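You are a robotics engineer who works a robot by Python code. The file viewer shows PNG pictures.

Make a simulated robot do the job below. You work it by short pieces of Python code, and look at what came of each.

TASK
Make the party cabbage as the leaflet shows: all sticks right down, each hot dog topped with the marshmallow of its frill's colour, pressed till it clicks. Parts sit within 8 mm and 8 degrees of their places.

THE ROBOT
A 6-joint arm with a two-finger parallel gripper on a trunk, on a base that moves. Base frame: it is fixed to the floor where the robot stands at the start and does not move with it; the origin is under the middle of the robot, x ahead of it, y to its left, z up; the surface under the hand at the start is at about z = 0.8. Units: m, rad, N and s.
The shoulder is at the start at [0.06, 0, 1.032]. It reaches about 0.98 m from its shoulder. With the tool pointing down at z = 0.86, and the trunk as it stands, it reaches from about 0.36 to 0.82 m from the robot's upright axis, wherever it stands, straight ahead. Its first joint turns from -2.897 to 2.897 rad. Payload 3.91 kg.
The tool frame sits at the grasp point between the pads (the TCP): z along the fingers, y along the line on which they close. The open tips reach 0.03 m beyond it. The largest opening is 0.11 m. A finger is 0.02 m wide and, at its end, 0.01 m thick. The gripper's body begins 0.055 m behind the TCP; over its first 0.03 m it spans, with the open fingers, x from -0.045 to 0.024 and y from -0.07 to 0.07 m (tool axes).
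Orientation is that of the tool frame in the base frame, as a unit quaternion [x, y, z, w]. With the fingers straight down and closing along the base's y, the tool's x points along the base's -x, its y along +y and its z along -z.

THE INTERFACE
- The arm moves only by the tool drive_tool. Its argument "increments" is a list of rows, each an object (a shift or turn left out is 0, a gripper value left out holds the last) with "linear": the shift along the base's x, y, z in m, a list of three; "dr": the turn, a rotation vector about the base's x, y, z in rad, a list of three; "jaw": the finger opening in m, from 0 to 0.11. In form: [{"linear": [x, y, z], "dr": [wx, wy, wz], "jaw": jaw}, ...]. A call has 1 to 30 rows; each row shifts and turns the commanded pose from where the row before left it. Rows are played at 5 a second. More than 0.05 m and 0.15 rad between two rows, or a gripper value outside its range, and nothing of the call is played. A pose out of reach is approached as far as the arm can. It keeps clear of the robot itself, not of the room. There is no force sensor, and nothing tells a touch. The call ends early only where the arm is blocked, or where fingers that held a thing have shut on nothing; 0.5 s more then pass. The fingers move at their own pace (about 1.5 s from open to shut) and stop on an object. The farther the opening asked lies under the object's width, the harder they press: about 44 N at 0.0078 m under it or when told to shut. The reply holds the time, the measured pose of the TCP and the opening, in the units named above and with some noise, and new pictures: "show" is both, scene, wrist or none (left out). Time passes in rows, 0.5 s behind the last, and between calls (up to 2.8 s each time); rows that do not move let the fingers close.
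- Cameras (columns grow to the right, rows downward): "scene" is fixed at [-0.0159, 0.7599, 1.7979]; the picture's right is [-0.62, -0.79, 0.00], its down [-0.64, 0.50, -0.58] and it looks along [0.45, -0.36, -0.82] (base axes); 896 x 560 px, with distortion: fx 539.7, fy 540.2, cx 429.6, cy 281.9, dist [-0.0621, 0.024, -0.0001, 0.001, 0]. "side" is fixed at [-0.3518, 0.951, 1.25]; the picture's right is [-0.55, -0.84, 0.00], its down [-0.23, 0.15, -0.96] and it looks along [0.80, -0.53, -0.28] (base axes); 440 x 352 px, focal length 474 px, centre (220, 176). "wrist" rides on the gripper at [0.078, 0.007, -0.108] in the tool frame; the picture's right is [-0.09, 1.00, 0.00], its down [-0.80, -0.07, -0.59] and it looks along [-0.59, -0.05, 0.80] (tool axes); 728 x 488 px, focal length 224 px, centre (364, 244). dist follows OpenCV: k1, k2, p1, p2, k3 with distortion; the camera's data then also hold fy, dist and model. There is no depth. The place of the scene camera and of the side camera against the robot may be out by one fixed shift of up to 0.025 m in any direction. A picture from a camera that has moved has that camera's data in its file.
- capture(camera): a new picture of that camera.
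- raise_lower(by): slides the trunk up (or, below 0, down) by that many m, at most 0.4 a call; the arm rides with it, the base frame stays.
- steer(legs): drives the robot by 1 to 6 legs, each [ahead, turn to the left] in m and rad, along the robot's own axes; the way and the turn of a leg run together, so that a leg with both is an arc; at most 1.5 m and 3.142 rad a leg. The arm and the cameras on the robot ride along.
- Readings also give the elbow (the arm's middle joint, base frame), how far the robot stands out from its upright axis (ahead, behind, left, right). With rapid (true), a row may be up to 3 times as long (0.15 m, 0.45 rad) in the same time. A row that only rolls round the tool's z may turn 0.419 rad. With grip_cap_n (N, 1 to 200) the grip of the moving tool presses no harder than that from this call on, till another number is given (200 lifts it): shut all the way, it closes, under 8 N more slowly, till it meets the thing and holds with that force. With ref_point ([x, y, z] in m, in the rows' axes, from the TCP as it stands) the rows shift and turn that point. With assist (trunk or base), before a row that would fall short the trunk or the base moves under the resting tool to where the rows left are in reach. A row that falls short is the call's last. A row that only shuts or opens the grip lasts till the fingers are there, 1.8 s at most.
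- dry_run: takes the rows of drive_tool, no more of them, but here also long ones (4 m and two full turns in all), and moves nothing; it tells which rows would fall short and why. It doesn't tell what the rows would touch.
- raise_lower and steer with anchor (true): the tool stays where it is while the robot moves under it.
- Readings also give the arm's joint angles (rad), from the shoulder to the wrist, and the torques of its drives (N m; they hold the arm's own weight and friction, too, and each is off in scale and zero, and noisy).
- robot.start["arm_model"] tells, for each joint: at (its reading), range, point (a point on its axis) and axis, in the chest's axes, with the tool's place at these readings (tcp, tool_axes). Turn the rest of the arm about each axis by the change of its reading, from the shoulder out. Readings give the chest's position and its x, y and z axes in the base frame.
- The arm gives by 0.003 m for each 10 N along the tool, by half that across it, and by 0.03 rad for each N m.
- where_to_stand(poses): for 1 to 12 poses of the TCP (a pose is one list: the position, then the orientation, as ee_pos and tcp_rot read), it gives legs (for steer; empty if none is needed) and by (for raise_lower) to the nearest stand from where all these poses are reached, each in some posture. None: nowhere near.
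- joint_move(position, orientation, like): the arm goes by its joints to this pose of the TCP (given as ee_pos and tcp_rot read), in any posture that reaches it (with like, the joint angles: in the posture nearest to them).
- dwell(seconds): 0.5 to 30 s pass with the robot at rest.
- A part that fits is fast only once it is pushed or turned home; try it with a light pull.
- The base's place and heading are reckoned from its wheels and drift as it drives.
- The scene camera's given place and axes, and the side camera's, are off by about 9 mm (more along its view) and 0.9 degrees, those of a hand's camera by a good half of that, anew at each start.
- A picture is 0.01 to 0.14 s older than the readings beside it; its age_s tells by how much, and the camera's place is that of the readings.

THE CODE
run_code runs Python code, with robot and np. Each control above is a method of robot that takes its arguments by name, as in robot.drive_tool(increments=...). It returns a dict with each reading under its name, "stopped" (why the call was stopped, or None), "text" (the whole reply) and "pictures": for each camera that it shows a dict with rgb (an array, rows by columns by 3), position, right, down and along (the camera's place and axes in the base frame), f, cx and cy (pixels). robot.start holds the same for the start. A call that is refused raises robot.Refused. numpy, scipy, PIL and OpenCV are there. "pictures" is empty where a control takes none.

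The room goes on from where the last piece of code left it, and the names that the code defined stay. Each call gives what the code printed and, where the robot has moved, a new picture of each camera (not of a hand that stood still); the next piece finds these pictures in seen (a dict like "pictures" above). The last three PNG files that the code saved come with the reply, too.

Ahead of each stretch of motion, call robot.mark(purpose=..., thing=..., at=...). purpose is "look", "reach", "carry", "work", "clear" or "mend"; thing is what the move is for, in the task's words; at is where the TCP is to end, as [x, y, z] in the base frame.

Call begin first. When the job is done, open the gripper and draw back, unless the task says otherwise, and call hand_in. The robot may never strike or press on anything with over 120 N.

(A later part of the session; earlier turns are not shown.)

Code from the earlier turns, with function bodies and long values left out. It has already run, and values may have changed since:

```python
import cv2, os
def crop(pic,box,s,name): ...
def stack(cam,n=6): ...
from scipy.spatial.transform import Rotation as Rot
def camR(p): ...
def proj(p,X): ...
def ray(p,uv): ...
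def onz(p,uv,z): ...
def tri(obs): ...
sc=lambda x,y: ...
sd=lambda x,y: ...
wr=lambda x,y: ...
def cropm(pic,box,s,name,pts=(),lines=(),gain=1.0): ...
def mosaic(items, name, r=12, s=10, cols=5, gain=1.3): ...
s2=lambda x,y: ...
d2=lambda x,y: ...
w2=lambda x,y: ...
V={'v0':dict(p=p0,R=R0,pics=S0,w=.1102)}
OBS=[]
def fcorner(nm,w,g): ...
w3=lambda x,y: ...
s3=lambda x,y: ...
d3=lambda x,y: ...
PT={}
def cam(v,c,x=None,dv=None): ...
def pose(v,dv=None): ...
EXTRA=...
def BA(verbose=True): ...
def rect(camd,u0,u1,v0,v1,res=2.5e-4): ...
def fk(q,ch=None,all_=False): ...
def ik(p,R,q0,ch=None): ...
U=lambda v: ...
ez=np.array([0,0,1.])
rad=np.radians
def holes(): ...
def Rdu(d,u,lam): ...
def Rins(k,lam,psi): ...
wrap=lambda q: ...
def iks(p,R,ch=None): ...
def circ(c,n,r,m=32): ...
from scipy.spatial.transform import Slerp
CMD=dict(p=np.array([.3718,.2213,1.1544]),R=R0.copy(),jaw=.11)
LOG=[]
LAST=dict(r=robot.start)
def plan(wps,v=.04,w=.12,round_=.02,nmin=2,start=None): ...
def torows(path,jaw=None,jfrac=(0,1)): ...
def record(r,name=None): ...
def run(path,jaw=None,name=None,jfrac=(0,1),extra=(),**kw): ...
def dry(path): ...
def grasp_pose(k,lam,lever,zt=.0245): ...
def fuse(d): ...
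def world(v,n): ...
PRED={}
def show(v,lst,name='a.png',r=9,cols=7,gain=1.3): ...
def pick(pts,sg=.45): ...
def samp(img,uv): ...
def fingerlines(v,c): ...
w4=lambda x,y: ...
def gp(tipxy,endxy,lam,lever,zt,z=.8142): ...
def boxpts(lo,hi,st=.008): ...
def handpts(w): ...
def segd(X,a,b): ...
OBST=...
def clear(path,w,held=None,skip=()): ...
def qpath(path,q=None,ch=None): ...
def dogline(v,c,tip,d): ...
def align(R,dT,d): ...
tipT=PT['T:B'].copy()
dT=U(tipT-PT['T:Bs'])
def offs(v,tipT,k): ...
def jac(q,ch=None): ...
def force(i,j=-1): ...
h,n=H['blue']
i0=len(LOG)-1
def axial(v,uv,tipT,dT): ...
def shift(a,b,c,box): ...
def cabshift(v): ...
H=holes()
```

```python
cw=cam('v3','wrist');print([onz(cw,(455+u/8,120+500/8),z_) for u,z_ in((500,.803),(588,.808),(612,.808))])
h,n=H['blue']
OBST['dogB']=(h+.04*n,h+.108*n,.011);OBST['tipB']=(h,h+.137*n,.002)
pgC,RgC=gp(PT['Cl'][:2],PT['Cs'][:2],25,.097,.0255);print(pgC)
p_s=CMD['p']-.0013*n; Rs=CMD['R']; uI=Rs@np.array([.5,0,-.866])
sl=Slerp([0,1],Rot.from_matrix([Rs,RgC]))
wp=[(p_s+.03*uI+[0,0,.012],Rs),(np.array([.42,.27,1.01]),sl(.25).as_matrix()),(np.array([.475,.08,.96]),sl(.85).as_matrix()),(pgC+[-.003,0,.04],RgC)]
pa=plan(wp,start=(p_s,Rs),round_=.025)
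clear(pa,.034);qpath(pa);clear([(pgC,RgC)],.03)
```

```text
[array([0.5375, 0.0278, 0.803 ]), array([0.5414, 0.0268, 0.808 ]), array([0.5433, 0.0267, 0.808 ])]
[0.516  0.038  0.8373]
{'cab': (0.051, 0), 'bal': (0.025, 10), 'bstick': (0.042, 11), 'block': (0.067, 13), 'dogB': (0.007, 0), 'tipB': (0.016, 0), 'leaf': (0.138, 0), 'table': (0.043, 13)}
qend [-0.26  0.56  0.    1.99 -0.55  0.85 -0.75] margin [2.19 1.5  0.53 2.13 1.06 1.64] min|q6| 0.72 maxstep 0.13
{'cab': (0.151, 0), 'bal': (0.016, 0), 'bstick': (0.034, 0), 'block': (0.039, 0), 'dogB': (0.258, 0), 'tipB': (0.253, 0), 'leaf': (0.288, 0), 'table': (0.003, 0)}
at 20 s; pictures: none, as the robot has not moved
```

```python
pgC,RgC=gp(PT['Cl'][:2],PT['Cs'][:2],24,.096,.0255)
robot.mark(purpose='work',thing='hot dog',at=p_s.tolist())
r=run([(p_s,Rs)],extra=[dict(jaw=.034)],name='v10');fuse(V['v10'])
sl=Slerp([0,1],Rot.from_matrix([Rs,RgC]))
wp=[(p_s+.03*uI+[0,0,.012],Rs),(np.array([.415,.27,1.01]),sl(.25).as_matrix()),(np.array([.46,.07,.955]),sl(.85).as_matrix()),(pgC+[-.003,0,.035],RgC)]
pa=plan(wp,round_=.025);clear(pa,.034)
robot.mark(purpose='reach',thing='hot dog',at=pgC.tolist())
r=run(pa,name='v11');fuse(V['v11'])
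show('v11',[('wrist',['Cl','As'])],r=14,cols=4)
cropm(V['v11']['pics']['side'],(205,135,305,235),10,'b.png',lines=[proj(cam('v11','side'),np.array([h,h+.136*n]))])
```

```text
t 20.5 stop None p [0.3977 0.3909 0.9637] w 0.034 q [-0.681  0.394  0.     1.99   0.752  0.7   -1.374] tau [0.74, -16.82, 0.09, -6.84, 0.18, 0.14, -0.01] chest [0.0007, 0.0009, 1.0312]
  read-cmd [-0.2  0.   0.1  0.  -0.1 -0.7] fk-cmd [ 0.5 -0.3 -0.2 -1.1  0.8 -0.3]
  cam-cmd [ 0.5 -1.5 -0.3 -0.7  3.2 -1.6]
{'cab': (0.051, 0), 'bal': (0.031, 13), 'bstick': (0.049, 11), 'block': (0.065, 13), 'dogB': (0.007, 0), 'tipB': (0.016, 0), 'leaf': (0.138, 0), 'table': (0.038, 13)}
t 23.7 stop None p [0.5133 0.0342 0.8719] w 0.034 q [-0.25   0.567  0.     1.997 -0.536  0.826 -0.761] tau [-0.38, -18.45, 0.26, -4.76, -0.4, 0.21, 0.04] chest [0.0005, 0.0008, 1.0312]
  read-cmd [ 0.5 -2.4 -0.6 -3.4  4.1 -1. ] fk-cmd [ 0.5  0.3 -0.4 -0.7  3.5  0.3]
  cam-cmd [ 0.4  0.6  0.4  0.3  3.6 -1.7]
at 24 s; pictures: scene, wrist, side, a.png, b.png
```

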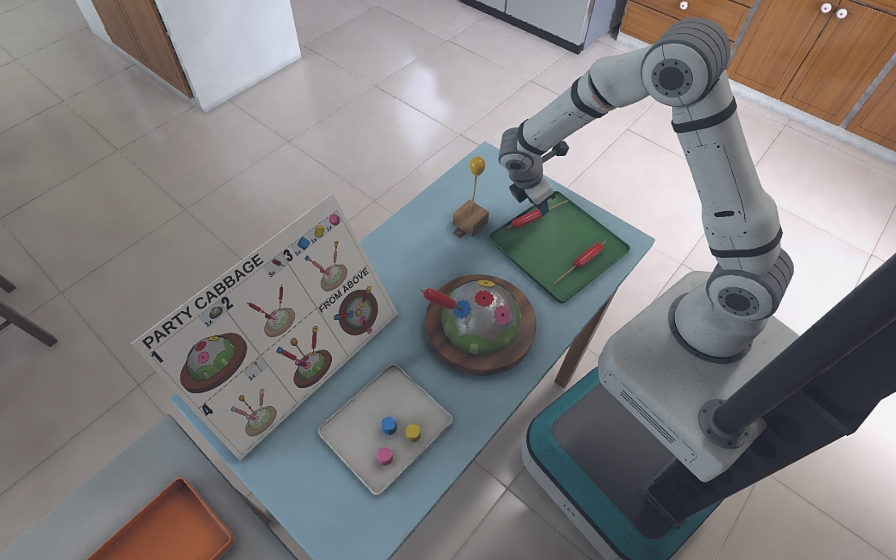

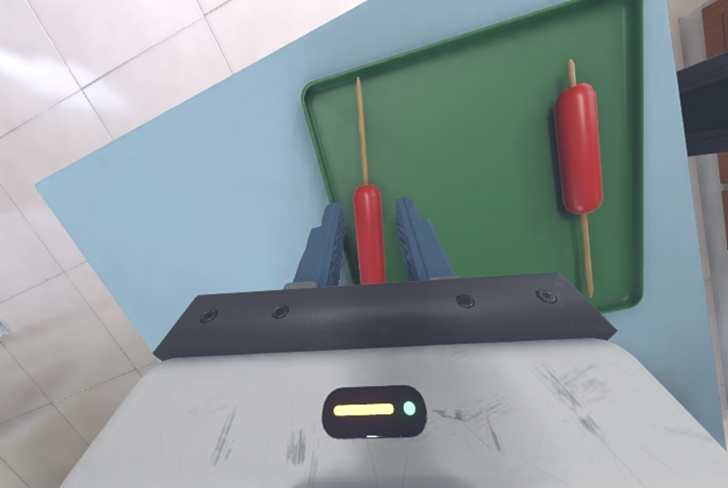

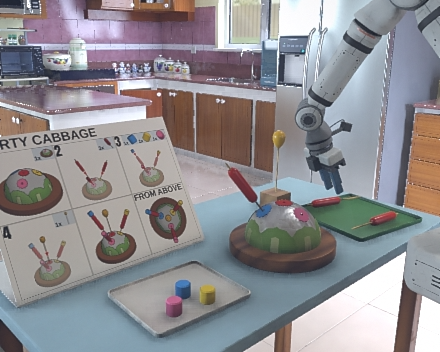

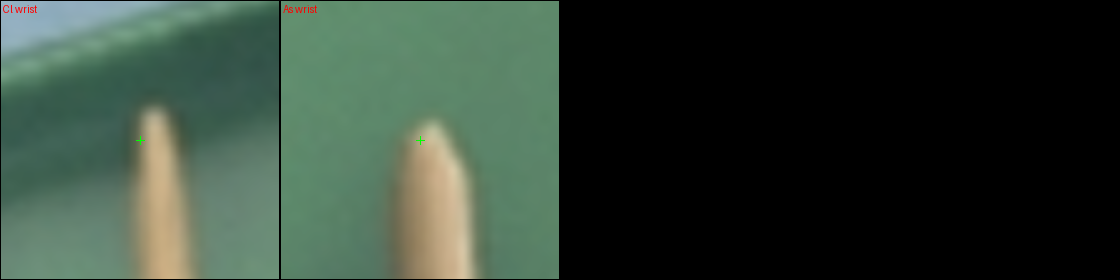

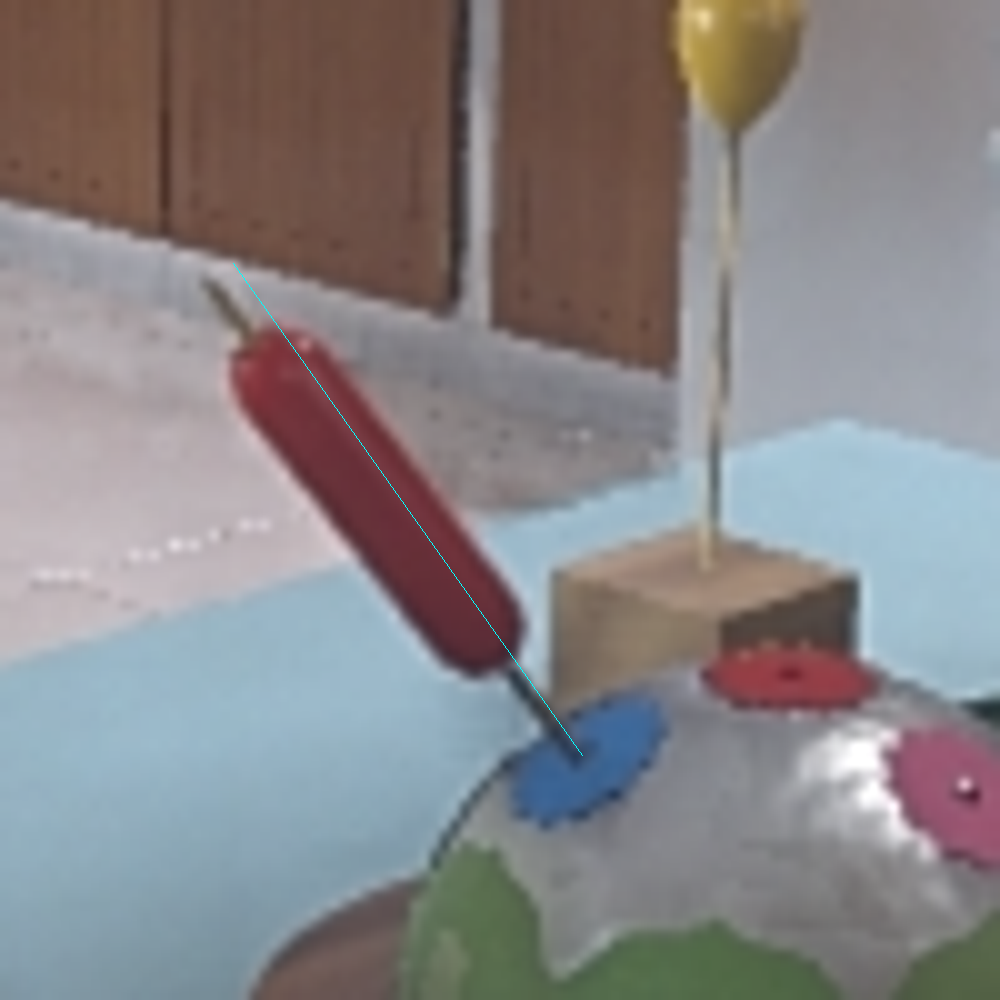

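```python
pick([(153,104,.5),(431,119,.5)])
OBS.append(('v11','wrist','t2',np.array([35.,185.]),1.)); OBS.append(('v11','wrist','Al',np.array([591.,297.5]),1.))
BA();H=holes();print({k:PT[k] for k in('Cl','Cs','Al','As','t1')})
cw=cam('v11','wrist');print(onz(cw,(372.8,280),.8142),onz(cw,(368,195),.8142),[onz(cw,u,.808) for u in((332,200),(310,120))])
pgC,RgC=gp(PT['Cl'][:2],PT['Cs'][:2],24,.097,.0255);print(pgC)
pgC2=pgC+[-.0022,0,0]
robot.mark(purpose='reach',thing='hot dog',at=pgC2.tolist())
r=run(plan([(pgC2,RgC)],v=.015),jaw=.03,extra=[dict(jaw=0.)],name='v12');fuse(V['v12'])
show('v12',[('wrist',['Cl','As','Al'])],r=14,cols=4)
```

```text
cost 54.07264630673866 n 407 par 166
scene [ 0.0008  0.0049 -0.0137 -0.009  -0.0007 -0.0045] side [-0.001   0.0095 -0.0123  0.001  -0.003  -0.0111]
wrist [-0.0038  0.0014  0.0073 -0.0004 -0.0015  0.0031] +- [0.0002 0.0004 0.0005 0.0015 0.0014 0.0011] fing [-0.0004  0.0007 -0.0002 -0.0007]
 out ('v0', 'wrist', 'L5') [-0.0169 -0.7048]
{'Cl': array([ 0.4993, -0.0701,  0.8143]), 'Cs': array([0.5265, 0.1109, 0.8145]), 'Al': array([0.3458, 0.1378, 0.8143]), 'As': array([ 0.3549, -0.0454,  0.8142]), 't1': array([ 0.2925, -0.1552,  0.7987])}
[0.5224 0.0827 0.8142] [0.5106 0.0121 0.8142] [array([0.5406, 0.0093, 0.808 ]), array([ 0.5418, -0.0532,  0.808 ])]
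[0.5153 0.0361 0.8375]
t 25.9 stop None p [0.5136 0.0364 0.839 ] w 0.0205 q [-0.248  0.637  0.     1.998 -0.572  0.764 -0.709] tau [0.46, -19.48, 0.18, -4.99, -0.34, 0.47, 0.04] chest [0.0007, 0.0009, 1.0312]
  read-cmd [ 0.5  0.3  1.5 -3.4  4.1  3.4] fk-cmd [1.1 0.4 0.6 0.6 2.5 2.8]
  cam-cmd [ 1.5 -0.2  0.6  0.8  3.6  4.2]
at 26 s; pictures: scene, wrist, side, a.png
```

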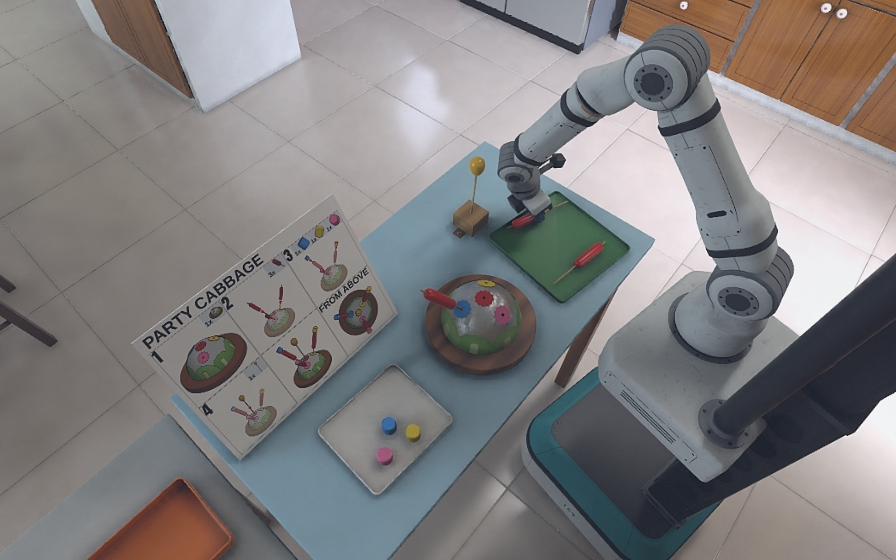

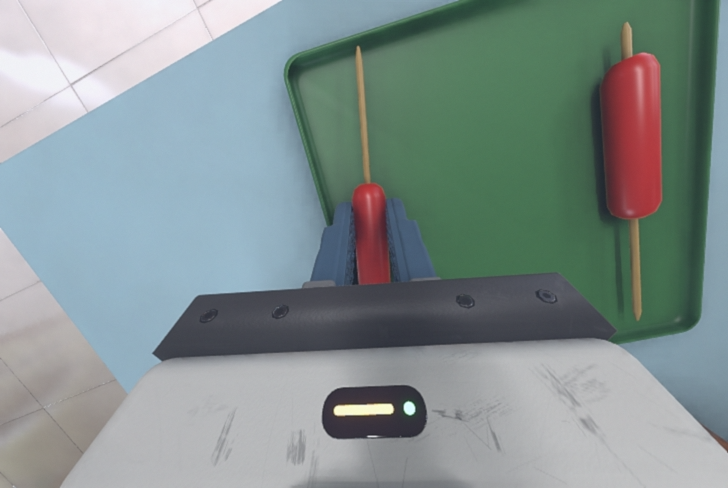

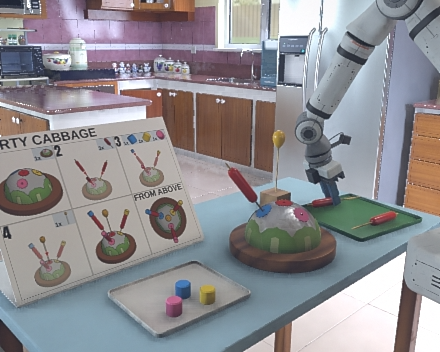

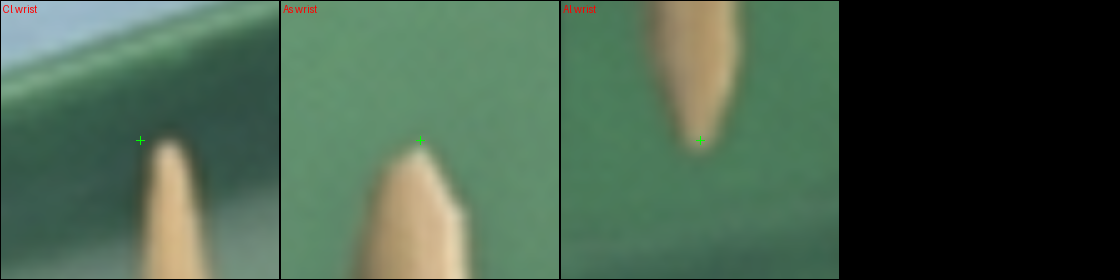

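```python
pick([(419,143,.5),(699,155,.5)])
uvC=PRED['v12','wrist','Cl']+[2.7,-.1]; BA(False); H=holes()
o,d=ray(cam('v12','wrist'),uvC);p_,R_=pose('v12');PT['T:C']=R_.T@(o+d*(.8138-o[2])/d[2]-p_); tipT=PT['T:C'].copy(); dT=U([np.cos(rad(23.7)),.003,np.sin(rad(23.7))]); PT['T:Cs']=tipT-.1835*dT; print(tipT)
held=tipT-np.linspace(0,.184,20)[:,None]*dT
h,n=H['pink']; Ri=align(Rins('pink',rad(24),rad(0)),dT,-n)
sl=Slerp([0,1],Rot.from_matrix([CMD['R'],Ri]))
wp=[(CMD['p']+[-.012,-.002,.05],CMD['R']),(np.array([.42,.09,.96]),sl(.3).as_matrix()),(np.array([.30,.23,1.035]),sl(.8).as_matrix()),(h+.035*n-Ri@tipT,Ri),(h+.008*n-Ri@tipT,Ri)]
pa=plan(wp,w=.13,v=.035,round_=.018); clear(pa,.022,held);qpath(pa);dry(pa); clear([(h-.055*n-Ri@tipT,Ri)],.034);qpath([pa[-1],(h-.055*n-Ri@tipT,Ri)],qpath(pa)[-1])
```

```text
[0.0882 0.0006 0.0661]
{'cab': (0.008, 20), 'bal': (0.027, 0), 'bstick': (0.044, 0), 'block': (0.045, 0), 'dogB': (0.076, 20), 'tipB': (0.083, 20), 'leaf': (0.2, 20), 'table': (0.014, 0)}
qend [-0.8   0.33  0.    1.98  0.3   1.31 -2.72] margin [2.06 1.45 0.39 2.3  0.67 0.29] min|q6| 0.78 maxstep 0.15
21 rows every row is in reach
{'cab': (0.033, 0), 'bal': (0.177, 0), 'bstick': (0.194, 0), 'block': (0.211, 0), 'dogB': (0.046, 0), 'tipB': (0.055, 0), 'leaf': (0.147, 0), 'table': (0.116, 0)}
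qend [-0.8   0.33  0.    1.98  0.3   1.31 -2.72] margin [2.06 1.45 0.39 2.3  0.67 0.29] min|q6| 0.78 maxstep 0.15
qend [-0.76  0.47  0.    1.93  0.28  1.24 -2.77] margin [2.07 1.59 0.58 2.57 0.69 0.23] min|q6| 1.24 maxstep 0.14
at 26 s; pictures: scene, wrist, side
```

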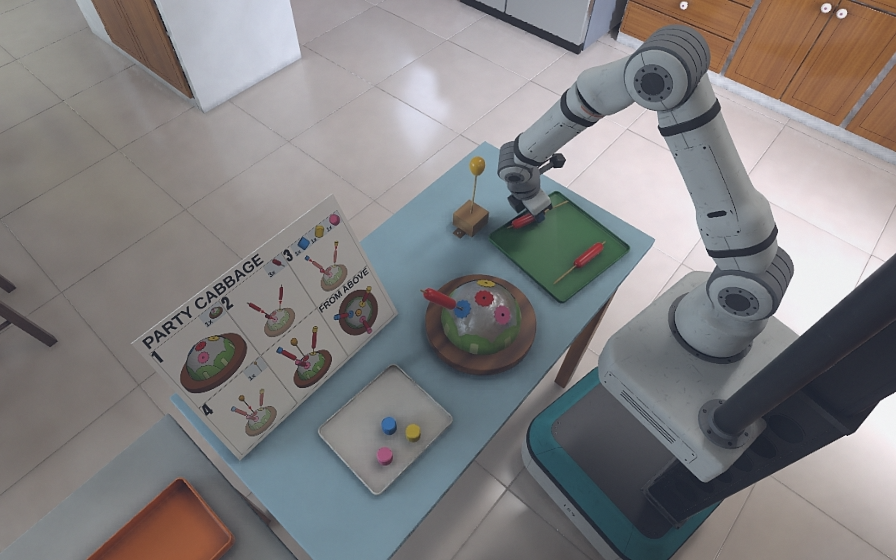

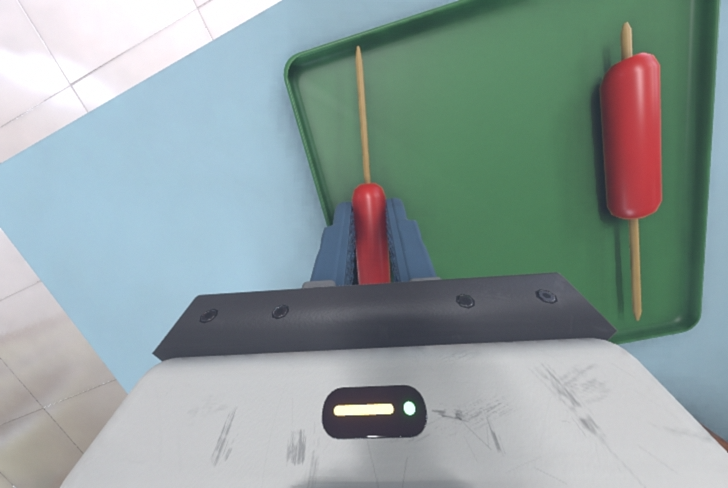

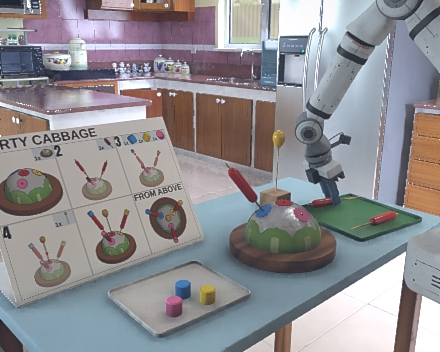

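```python
robot.mark(purpose='carry',thing='hot dog',at=(h-.046*n-Ri@tipT).tolist())
r=run(pa,name='v13'); fuse(V['v13'])
show('v13',[('wrist',['pink','T:C']),('scene',['pink','T:C','T:Cs']),('side',['pink','T:C','T:Cs'])],r=14,cols=4,gain=1.15)
```

```text
t 30.5 stop None p [0.2811 0.3086 1.0043] w 0.0205 q [-0.796  0.33   0.     1.977  0.295  1.319 -2.714] tau [0.34, -16.24, 0.12, -6.04, 0.09, 0.54, 0.03] chest [0.0006, 0.0009, 1.0312]
  read-cmd [ 0.5  0.2  2.4 -3.5  1.1  4. ] fk-cmd [ 1.2  0.9  0.2 -2.9  0.4  0.5]
  cam-cmd [ 0.5  0.3  0.1 -4.7  2.4 -1.1]
at 31 s; pictures: scene, wrist, side, a.png
```

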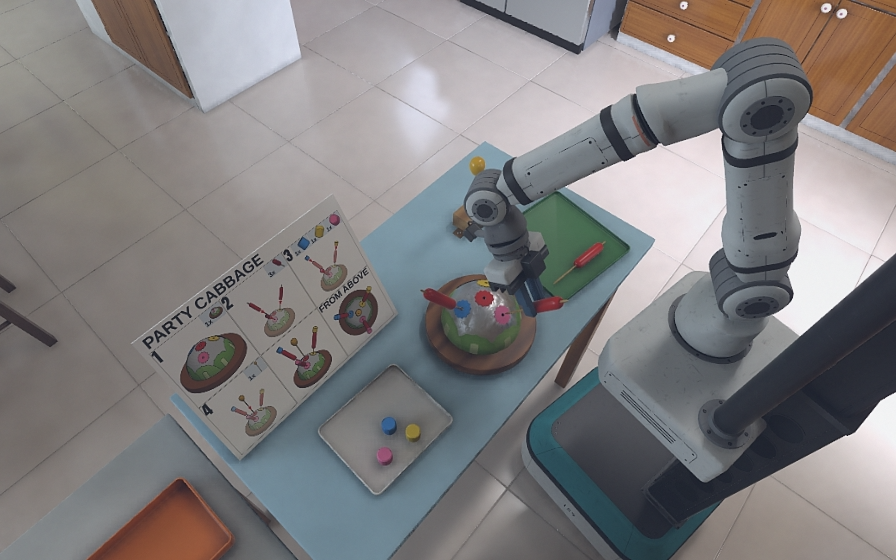

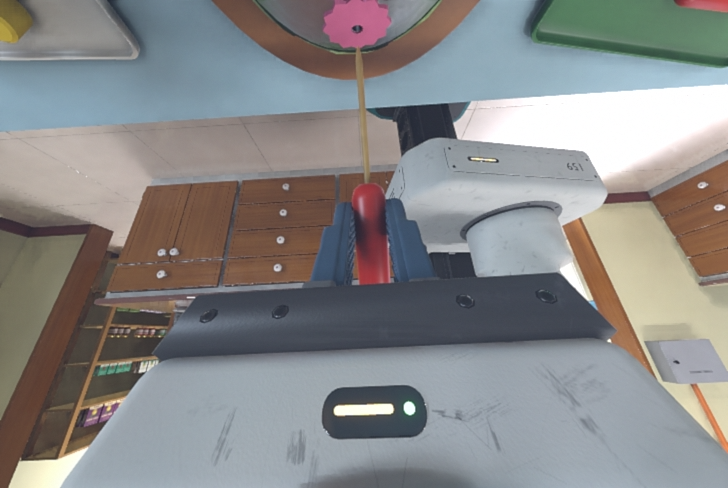

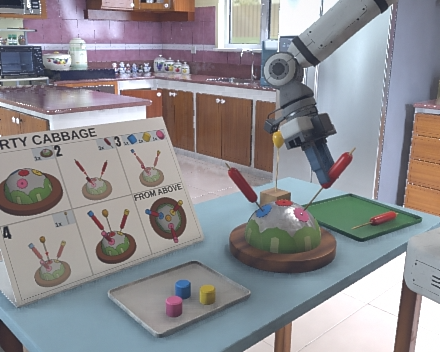

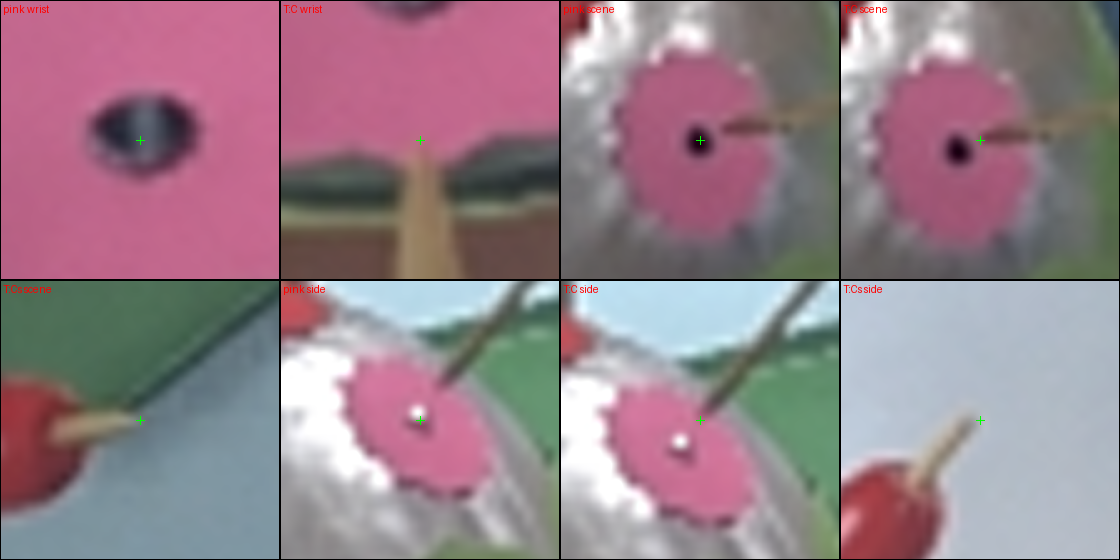

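```python
pick([(144,136,.2),(420,141,.3),(699,141,.25),(980,139,.5),(137,417,.6),(419,420,.3),(700,418,.5),(976,409,.6)])
EXTRA.append(lambda P:[(P['T:Cs'][1]*.53+P['T:C'][1]*.47)/3e-4,(np.linalg.norm(P['T:Cs']-P['T:C'])-.183)/1e-3])
BA(); H=holes(); tipT=PT['T:C'].copy(); dT=U(tipT-PT['T:Cs']); print(tipT,dT)
e=offs('v13',tipT,'pink'); h,n=H['pink']
def insert_path(v,tipT,k,depth,over):
    p,R=pose(v);h,n=H[k];e=p+R@tipT-h;a=e@n;e=e-a*n;b=CMD['p']-e-a*n
    ds=[a-.002,.003,-.001,-.007]+list(np.linspace(-.015,-depth+.006,4))+[-depth,-depth-over*.6,-depth-over]
    return [(b+s*n,CMD['R']) for s in ds]
if np.linalg.norm(e)<.0015:
    i0=len(LOG)-1; pa=insert_path('v13',tipT,'pink',.046,.004)
    robot.mark(purpose='work',thing='hot dog',at=pa[-1][0].tolist())
    r=run(pa,name='v14');fuse(V['v14']);offs('v14',tipT,'pink');print(force(i0)@-n);cabshift('v14')
    cropm(V['v14']['pics']['wrist'],(290,20,440,220),5,'a.png',pts=proj(cam('v14','wrist'),np.array([H[k][0] for k in H])))
```

```text
cost 55.67222545554325 n 441 par 184
scene [ 0.0011  0.0048 -0.0146 -0.0088 -0.0005 -0.0047] side [-0.0004  0.009  -0.0131  0.0015 -0.0029 -0.0111]
wrist [-0.0038  0.0013  0.0074 -0.0004 -0.0016  0.0027] +- [0.0002 0.0004 0.0004 0.0014 0.0013 0.0011] fing [-0.0004  0.0007 -0.     -0.0008]
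 out ('v0', 'wrist', 'L5') [-0.0173 -0.7111]
[0.0881 0.0006 0.0654] [0.9137 0.0062 0.4063]
along 8.69 lat y -0.28 lat u -1.52 u [-0.8  -0.18 -0.57] ang 0.46 dv [-0.0001  0.0001  0.0001  0.0002  0.0001  0.0001]
at 31 s; pictures: none, as the robot has not moved
```

```python
i0=len(LOG)-1; pa=insert_path('v13',tipT,'pink',.046,.004)
robot.mark(purpose='work',thing='hot dog',at=pa[-1][0].tolist())
r=run(pa,name='v14');fuse(V['v14']);offs('v14',tipT,'pink');print(force(i0)@-n);cabshift('v14')
cropm(V['v14']['pics']['wrist'],(290,20,440,220),5,'a.png',pts=proj(cam('v14','wrist'),np.array([H[k][0] for k in H])))
```

```text
t 32.9 stop None p [0.3113 0.3141 0.9579] w 0.0205 q [-0.757  0.459  0.     1.927  0.288  1.26  -2.768] tau [2.8, -13.33, -0.12, -6.38, -0.82, -1.93, 0.04] chest [-0.0019, -0.0006, 1.0322]
  read-cmd [-1.  -1.1  4.9 -0.9  7.7  1.1] fk-cmd [-2.2 -1.6  4.  -3.  10.8  0.3]
  cam-cmd [-1.7 -0.3  4.5 -3.9 11.6  1.9]
along -45.32 lat y 1.02 lat u 1.14 u [-0.8  -0.18 -0.57] ang 0.9 dv None
dtau [ 2.46  2.91 -0.34 -0.91 -2.47  0.01] F [  8.1   1.5 -10.9]
13.626675694824351
cab shift px (array([-0.21,  0.02], dtype=float32), 0.952) (array([-0.22,  0.17], dtype=float32), 0.948)
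at 33 s; pictures: scene, wrist, side, a.png
```

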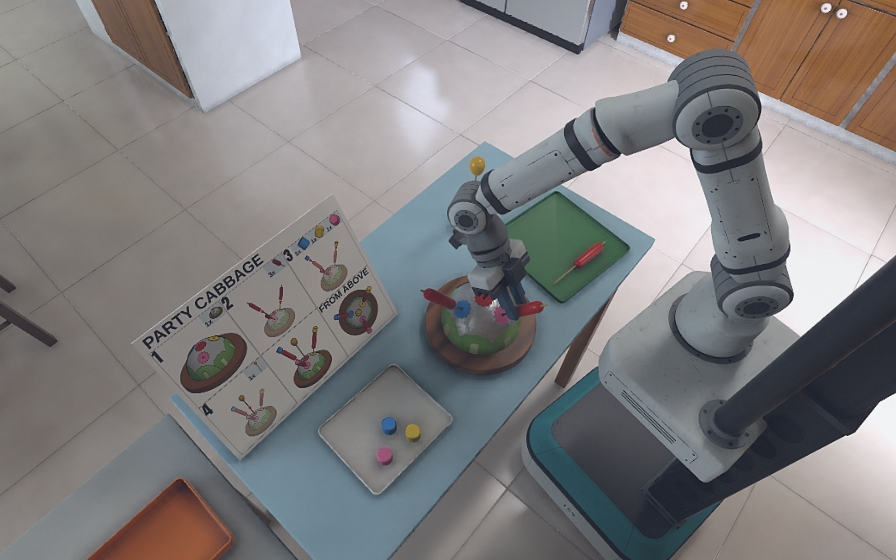

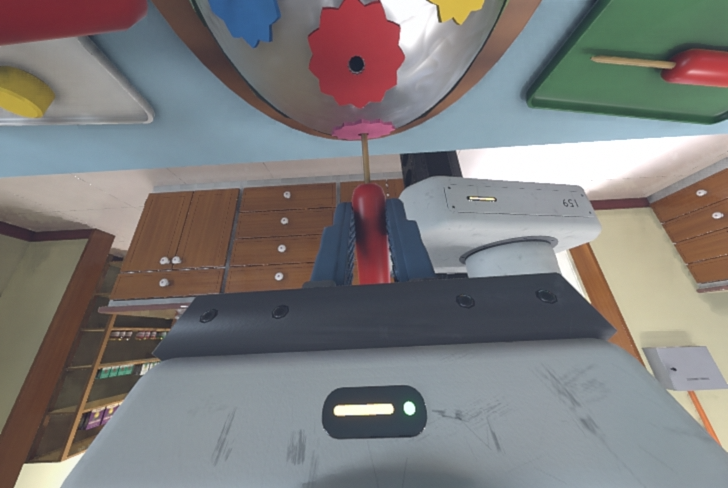

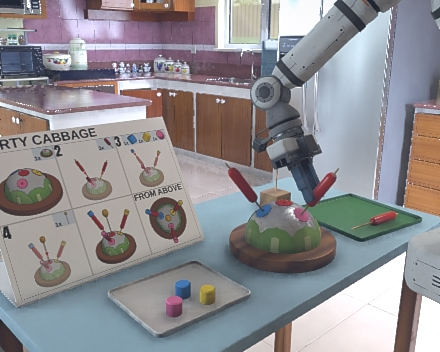

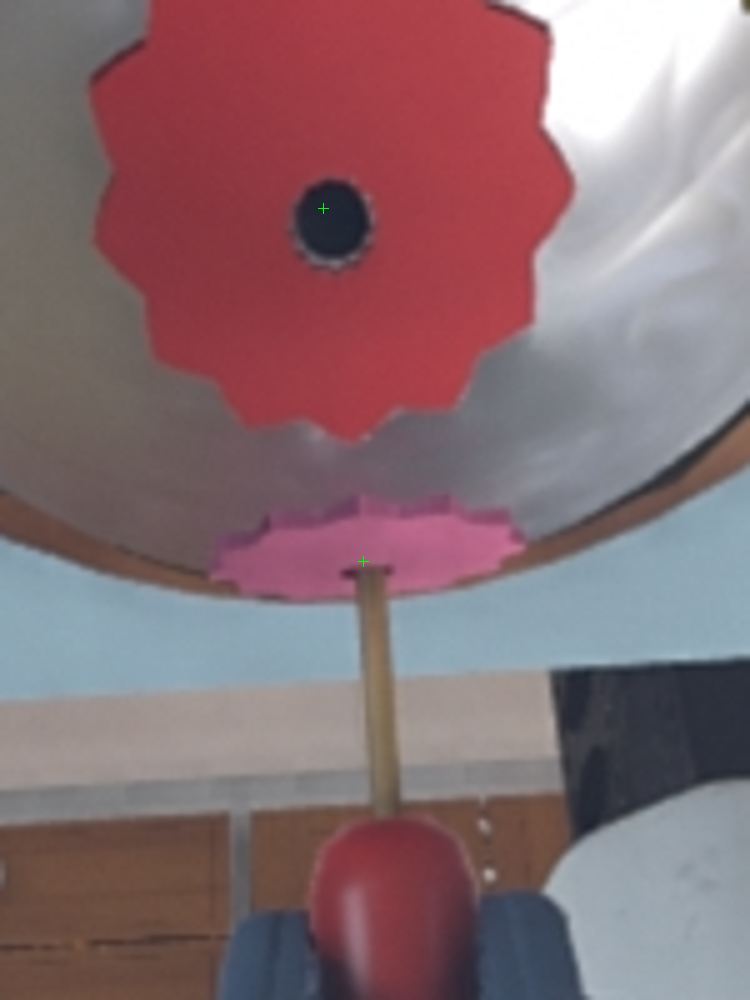

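```python
print('depth',axial('v14',(290+367/5,20+574/5),tipT,dT))
def Ral(az,lam): return Rdu(np.array([np.cos(rad(az)),np.sin(rad(az)),0]),ez,rad(lam))
def sag(k):
    h,n=H[k];hz=U([n[0],n[1],0]);return hz*np.sin(rad(37.7))+ez*np.cos(rad(37.7))
for k,nm in(('blue','B'),('pink','P')):
    h=H[k][0];m=sag(k);OBST['dog'+nm]=(h+.04*m,h+.108*m,.011);OBST['tip'+nm]=(h,h+.137*m,.002)
h,n=H['pink']
pgA,RgA=gp(PT['Al'][:2],PT['As'][:2],31,.104,.0258);azA=np.degrees(np.arctan2(RgA[1,0],RgA[0,0]));print(pgA,azA)
p_s=CMD['p']+.0035*n; Rs=CMD['R']; uI=Rs@np.array([.407,0,-.913])
wp=[(p_s+.025*uI+[0,0,.025],Rs),(np.array([.35,.295,1.05]),Ral(345,-22)),(np.array([.385,.2,1.06]),Ral(270,-8)),(np.array([.395,.14,1.02]),Ral(215,4)),(np.array([.385,.07,.95]),Ral(150,18)),(pgA+[0.002,0,.035],RgA)]
pa1=plan(wp[:4],start=(p_s,Rs),w=.145,round_=.025); pa2=plan(wp[4:],start=wp[3],w=.145,round_=.025)
clear(pa1+pa2,.036);qpath(pa1+pa2+[(pgA,RgA)]);print(len(pa1),len(pa2))
dry([(p_s,Rs)]+wp+[(pgA,RgA)])
for i,(p,R) in enumerate(pa1):
    V['tmp']=dict(p=p,R=R,pics={},w=.02);print(i,p,proj(cam('tmp','wrist'),np.array([OBST[k][1] for k in('tipB','tipP')])).round().tolist())
```

```text
depth 0.04659991624306834
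[0.3518 0.0209 0.8363] 92.86539707807239
{'cab': (0.047, 0), 'bal': (0.115, 31), 'bstick': (0.133, 31), 'block': (0.171, 33), 'dogB': (0.058, 0), 'tipB': (0.067, 0), 'dogP': (0.008, 0), 'tipP': (0.017, 0), 'leaf': (0.155, 0), 'table': (0.037, 40)}
qend [0.27 0.47 0.   2.51 1.03 0.61 0.26] margin [2.11 1.47 0.05 1.84 0.67 0.24] min|q6| 0.61 maxstep 0.16
23 18
8 rows every row is in reach
0 [0.3159 0.3158 0.9668] [[-3266.0, -20.0], [378.0, 315.0]]
1 [0.3257 0.3167 0.9867] [[-651.0, 53.0], [377.0, 293.0]]
2 [0.3348 0.3132 1.0078] [[-180.0, 101.0], [380.0, 275.0]]
3 [0.3406 0.3067 1.0236] [[-25.0, 140.0], [385.0, 265.0]]
4 [0.3459 0.2998 1.0383] [[62.0, 168.0], [390.0, 258.0]]
5 [0.3508 0.2918 1.0483] [[115.0, 194.0], [397.0, 254.0]]
6 [0.3547 0.2821 1.0513] [[148.0, 224.0], [403.0, 255.0]]
7 [0.3585 0.272  1.0524] [[178.0, 249.0], [410.0, 258.0]]
8 [0.3622 0.2618 1.0535] [[206.0, 269.0], [418.0, 260.0]]
9 [0.366  0.2517 1.0546] [[233.0, 285.0], [428.0, 263.0]]
10 [0.3697 0.2415 1.0556] [[259.0, 299.0], [440.0, 264.0]]
11 [0.3734 0.2314 1.0567] [[285.0, 310.0], [455.0, 265.0]]
12 [0.3772 0.2212 1.0578] [[311.0, 319.0], [471.0, 265.0]]
13 [0.3809 0.2111 1.0588] [[336.0, 326.0], [489.0, 264.0]]
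14 [0.3842 0.2012 1.0584] [[362.0, 334.0], [510.0, 262.0]]
15 [0.3863 0.1921 1.0546] [[387.0, 343.0], [533.0, 258.0]]
16 [0.3878 0.1834 1.0489] [[414.0, 352.0], [560.0, 252.0]]
17 [0.3892 0.1747 1.0432] [[445.0, 359.0], [590.0, 243.0]]
18 [0.3907 0.166  1.0374] [[479.0, 365.0], [626.0, 230.0]]
19 [0.3921 0.1574 1.0316] [[519.0, 369.0], [671.0, 209.0]]
20 [0.3936 0.1487 1.0258] [[566.0, 371.0], [726.0, 179.0]]
21 [0.3945 0.1429 1.0219] [[603.0, 371.0], [771.0, 151.0]]
22 [0.395 0.14  1.02 ] [[624.0, 371.0], [798.0, 134.0]]
at 33 s; pictures: scene, wrist, side
```

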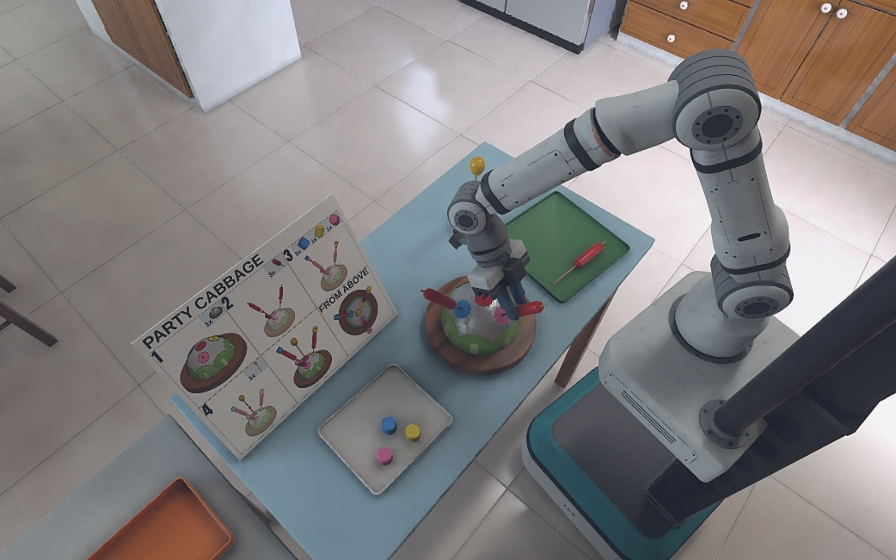

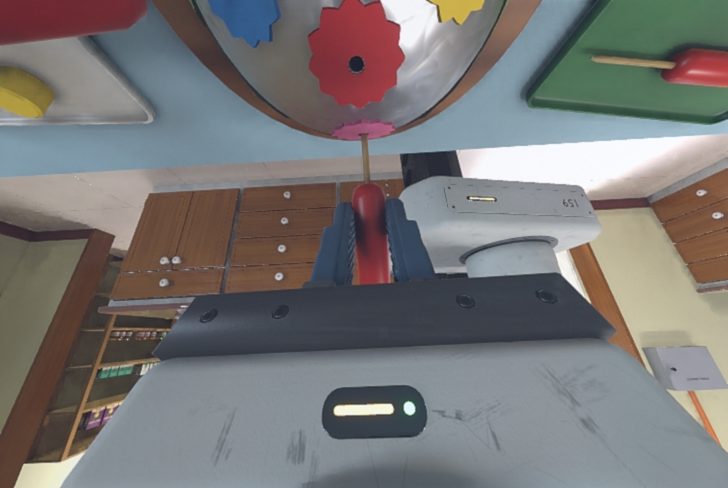

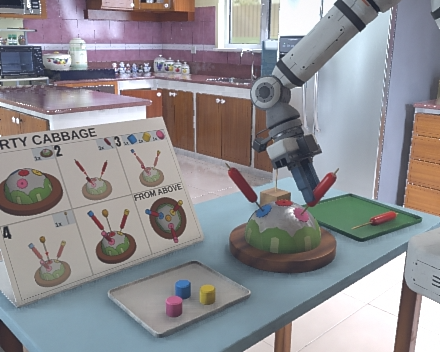

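```python
robot.mark(purpose='clear',thing='hot dog',at=wp[0][0].tolist())
r=run([(p_s,Rs)],extra=[dict(),dict(jaw=.038)],name='v15');fuse(V['v15'])
mid=pa1[18]
robot.mark(purpose='reach',thing='hot dog',at=pgA.tolist())
r=run(plan(wp[:3]+[mid],w=.145,round_=.025),name='v16');fuse(V['v16'])
PT['sP']=OBST['tipP'][1].copy();PT['sB']=OBST['tipB'][1].copy()
show('v16',[('wrist',['sP','Al','As']),('scene',['sP','sB']),('side',['sP','sB'])],r=14,cols=4,gain=1.15);cabshift('v16')
```

```text
t 33.8 stop None p [0.3119 0.3142 0.9561] w 0.0378 q [-0.759  0.452  0.     1.937  0.29   1.246 -2.772] tau [-0.31, -17.39, -0.04, -5.52, -0.03, 0.46, 0.07] chest [0.0001, -0.0002, 1.0328]
  read-cmd [ 1.6 -0.6  0.3  3.9  4.4  2. ] fk-cmd [ 0.3 -0.9  1.3  5.1  2.6  1.5]
  cam-cmd [ 0.4 -0.2 -0.   3.7  1.1  1.3]
t 38.3 stop None p [0.3907 0.1649 1.038 ] w 0.0378 q [-0.442  0.026  0.     2.176  0.045  0.935 -0.609] tau [-0.04, -10.31, 0.22, -6.85, -0.16, -0.13, 0.03] chest [0.0001, -0.0002, 1.0329]
  read-cmd [ 0.  -1.1  0.6  4.6 -0.2 -3.3] fk-cmd [ 0.8 -1.3  2.   4.3  0.  -3. ]
  cam-cmd [ 1.2 -0.7  0.8  6.5  1.3 -4.4]
cab shift px (array([-0.09, -0.03], dtype=float32), 0.984) (array([-0.06,  0.1 ], dtype=float32), 0.968)
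at 38 s; pictures: scene, wrist, side, a.png
```

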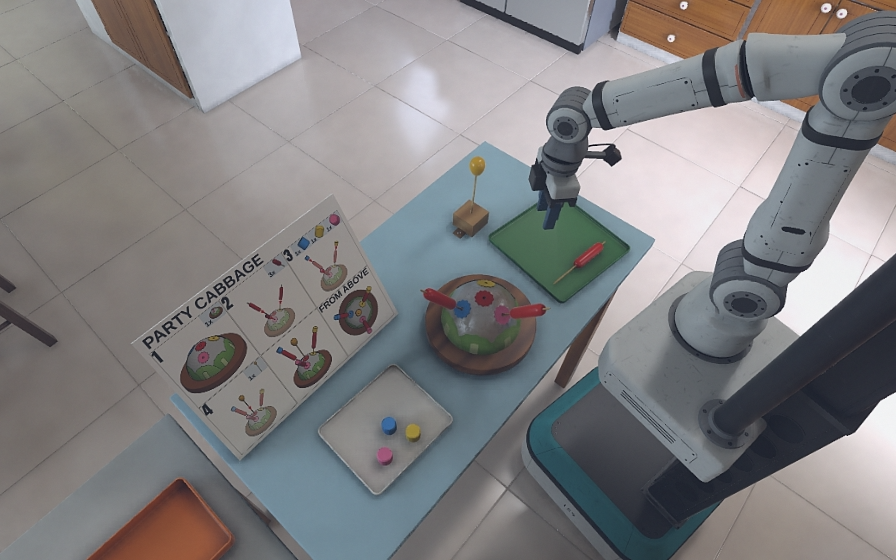

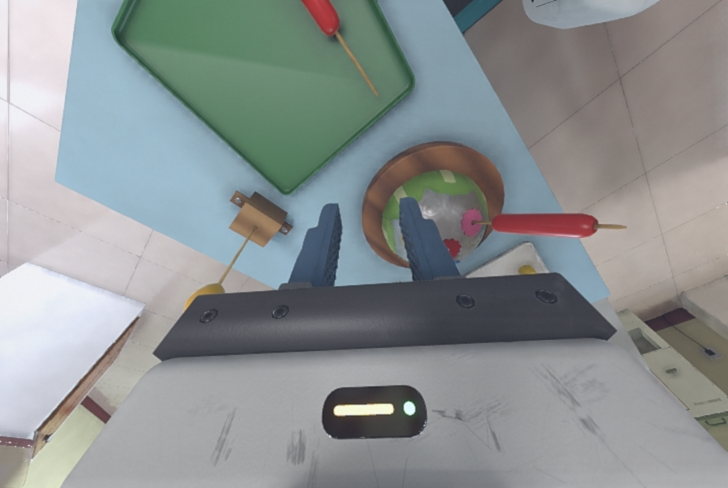

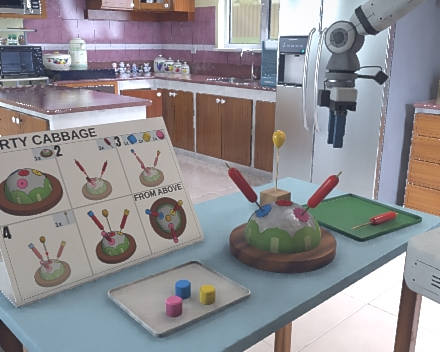

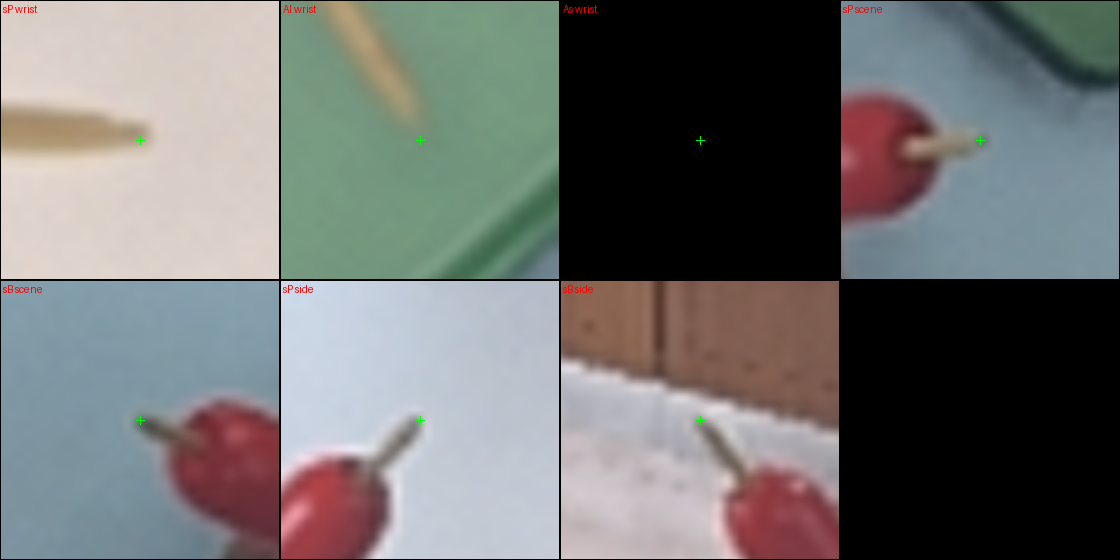

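```python
pick([(153,133,.5),(421,133,.6),(983,140,.5),(137,420,.5),(422,415,.5),(698,418,.5)])
print(LAST['r']['chest axes'],LAST['r']['robot x, y, heading'],LAST['r']['trunk travel left (down, up)'])
def resync(vs):
    dp=np.mean([V[v]['p']-V[v]['cmd'][0] for v in vs],0); dR=Rot.from_matrix([V[v]['R']@V[v]['cmd'][1].T for v in vs]).mean()
    CMD['p']=CMD['p']+dp; CMD['R']=dR.as_matrix()@CMD['R']; print('resync',dp*1e3,dR.as_rotvec()*1e3)
resync(['v15','v16'])
pa=plan(wp[3:5]+[(pgA+[0.001,0,.04],RgA),(pgA+[0,0,.012],RgA)],w=.145,round_=.018)
pa=pa[:-1]+[(pgA+[0,0,z_],RgA) for z_ in(.01,.004,.0003)]
clear(pa,.038);qpath(pa);print(len(pa),[ (p-pgA).round(3).tolist() for p,_ in pa[-7:]])
r=run(pa,extra=[dict(jaw=0.)],name='v17');fuse(V['v17'])
show('v17',[('wrist',['Al'])],r=14,cols=1)
```

```text
[[1.0, 0.0, 0.0], [0.0, 1.0, -0.0001], [0.0, 0.0001, 1.0]] [0.0011, 0.0014, -0.002] [-0.457, 0.153]
resync [ 0.6921 -0.8388  0.9558] [ 4.6927  1.4673 -0.8972]
{'cab': (0.148, 4), 'bal': (0.116, 10), 'bstick': (0.134, 10), 'block': (0.171, 12), 'dogB': (0.212, 3), 'tipB': (0.215, 0), 'dogP': (0.15, 0), 'tipP': (0.157, 0), 'leaf': (0.315, 5), 'table': (0.003, 22)}
qend [0.28 0.47 0.   2.52 1.03 0.61 0.25] margin [2.42 1.5  0.05 1.83 1.05 2.44] min|q6| 0.61 maxstep 0.14
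23 [[0.011, 0.016, 0.064], [0.007, 0.009, 0.053], [0.003, 0.002, 0.041], [0.001, 0.0, 0.024], [0.0, 0.0, 0.01], [0.0, 0.0, 0.004], [0.0, 0.0, 0.0]]
t 44.5 stop None p [0.3516 0.0211 0.8358] w 0.0203 q [0.278 0.473 0.    2.517 1.025 0.611 0.257] tau [-0.02, -14.65, 0.15, -2.09, -0.11, 0.59, 0.0] chest [0.0004, -0.0003, 1.0329]
  read-cmd [-0.2  0.2 -0.8  3.1  0.9  0.1] fk-cmd [-0.3  0.2  0.2  4.8  3.1  1.9]
  cam-cmd [-1.7 -0.  -1.2  1.8  2.7  1.3]
at 44 s; pictures: scene, wrist, side, a.png
```

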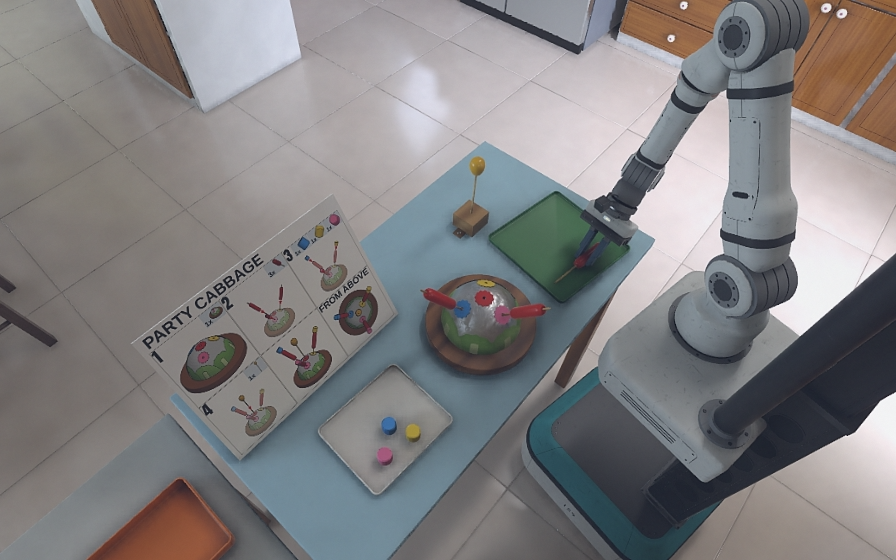

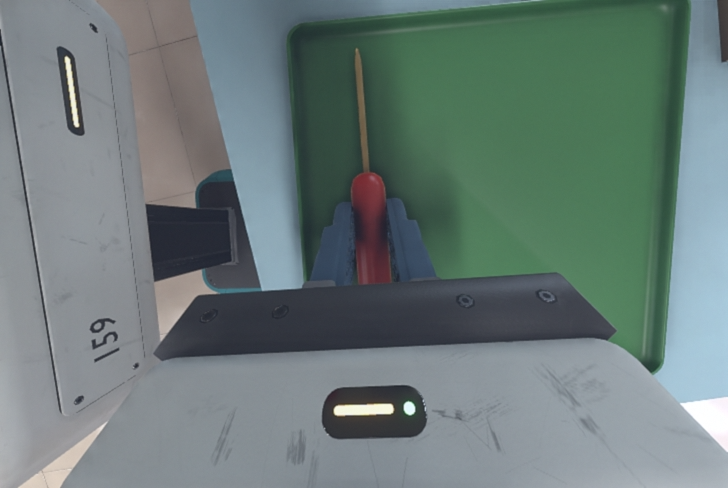

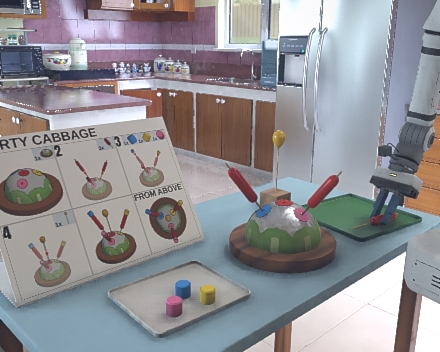

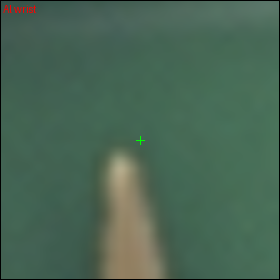

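```python
uvA=PRED['v17','wrist','Al']+[-2.1,.7]; BA(False); H=holes()
o,d=ray(cam('v17','wrist'),uvA);p_,R_=pose('v17');PT['T:A']=R_.T@(o+d*(.8140-o[2])/d[2]-p_); tipT=PT['T:A'].copy(); dT=U([np.cos(rad(31.1)),0,np.sin(rad(31.1))]); PT['T:As']=tipT-.183*dT; print(tipT,PT['sP'],PT['sB'])
held=tipT-np.linspace(0,.184,20)[:,None]*dT
h,n=H['yellow']
def vis(p,R,X,w=.022):
    hp=p+handpts(w)@R.T; return [round(float(segd(hp,X,cam('v0',c)['position']).min()),3) for c in('scene','side')]
for psi in(-20,-10,0,10,20,30):
    Ri=align(Rins('yellow',rad(31),rad(psi)),dT,-n); p=h+.008*n-Ri@tipT
    print(psi,vis(p,Ri,h),vis(p,Ri,h+.03*n),vis(p,Ri,h+.06*n),iks(p,Ri)[0].round(2));clear([(h-.05*n-Ri@tipT,Ri)],.036,skip=('cab','bstick','block'))
```

```text
[ 0.0886 -0.0005  0.0796] [0.2431 0.2993 1.002 ] [0.4097 0.4526 1.0017]
-20 [0.032, 0.101] [0.025, 0.072] [0.02, 0.042] [-0.76  0.14  0.    2.21 -0.71  0.6   1.9 ]
{'bal': (0.186, 0), 'dogB': (0.076, 0), 'tipB': (0.085, 0), 'dogP': (0.019, 0), 'tipP': (0.028, 0), 'leaf': (0.191, 0), 'table': (0.121, 0)}
-10 [0.018, 0.101] [0.002, 0.072] [0.001, 0.042] [-0.77  0.2   0.    2.11 -0.6   0.78  1.91]
{'bal': (0.183, 0), 'dogB': (0.07, 0), 'tipB': (0.079, 0), 'dogP': (0.047, 0), 'tipP': (0.056, 0), 'leaf': (0.19, 0), 'table': (0.123, 0)}
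0 [0.019, 0.101] [0.003, 0.072] [0.003, 0.042] [-0.78  0.27  0.    2.   -0.52  0.95  1.93]
{'bal': (0.176, 0), 'dogB': (0.059, 0), 'tipB': (0.068, 0), 'dogP': (0.07, 0), 'tipP': (0.079, 0), 'leaf': (0.174, 0), 'table': (0.126, 0)}
10 [0.021, 0.101] [0.009, 0.072] [0.007, 0.042] [-0.77  0.35  0.    1.9  -0.45  1.12  1.97]
{'bal': (0.165, 0), 'dogB': (0.032, 0), 'tipB': (0.041, 0), 'dogP': (0.07, 0), 'tipP': (0.079, 0), 'leaf': (0.158, 0), 'table': (0.123, 0)}
20 [0.042, 0.101] [0.036, 0.072] [0.032, 0.042] [-0.75  0.42  0.    1.79 -0.38  1.27  2.01]
{'bal': (0.154, 0), 'dogB': (0.006, 0), 'tipB': (0.014, 0), 'dogP': (0.076, 0), 'tipP': (0.085, 0), 'leaf': (0.144, 0), 'table': (0.121, 0)}
30 [0.068, 0.101] [0.062, 0.072] [0.038, 0.042] [-0.73  0.5   0.    1.69 -0.32  1.42  2.06]
{'bal': (0.141, 0), 'dogB': (-0.002, 0), 'tipB': (0.007, 0), 'dogP': (0.086, 0), 'tipP': (0.092, 0), 'leaf': (0.132, 0), 'table': (0.118, 0)}
at 44 s; pictures: none, as the robot has not moved
```

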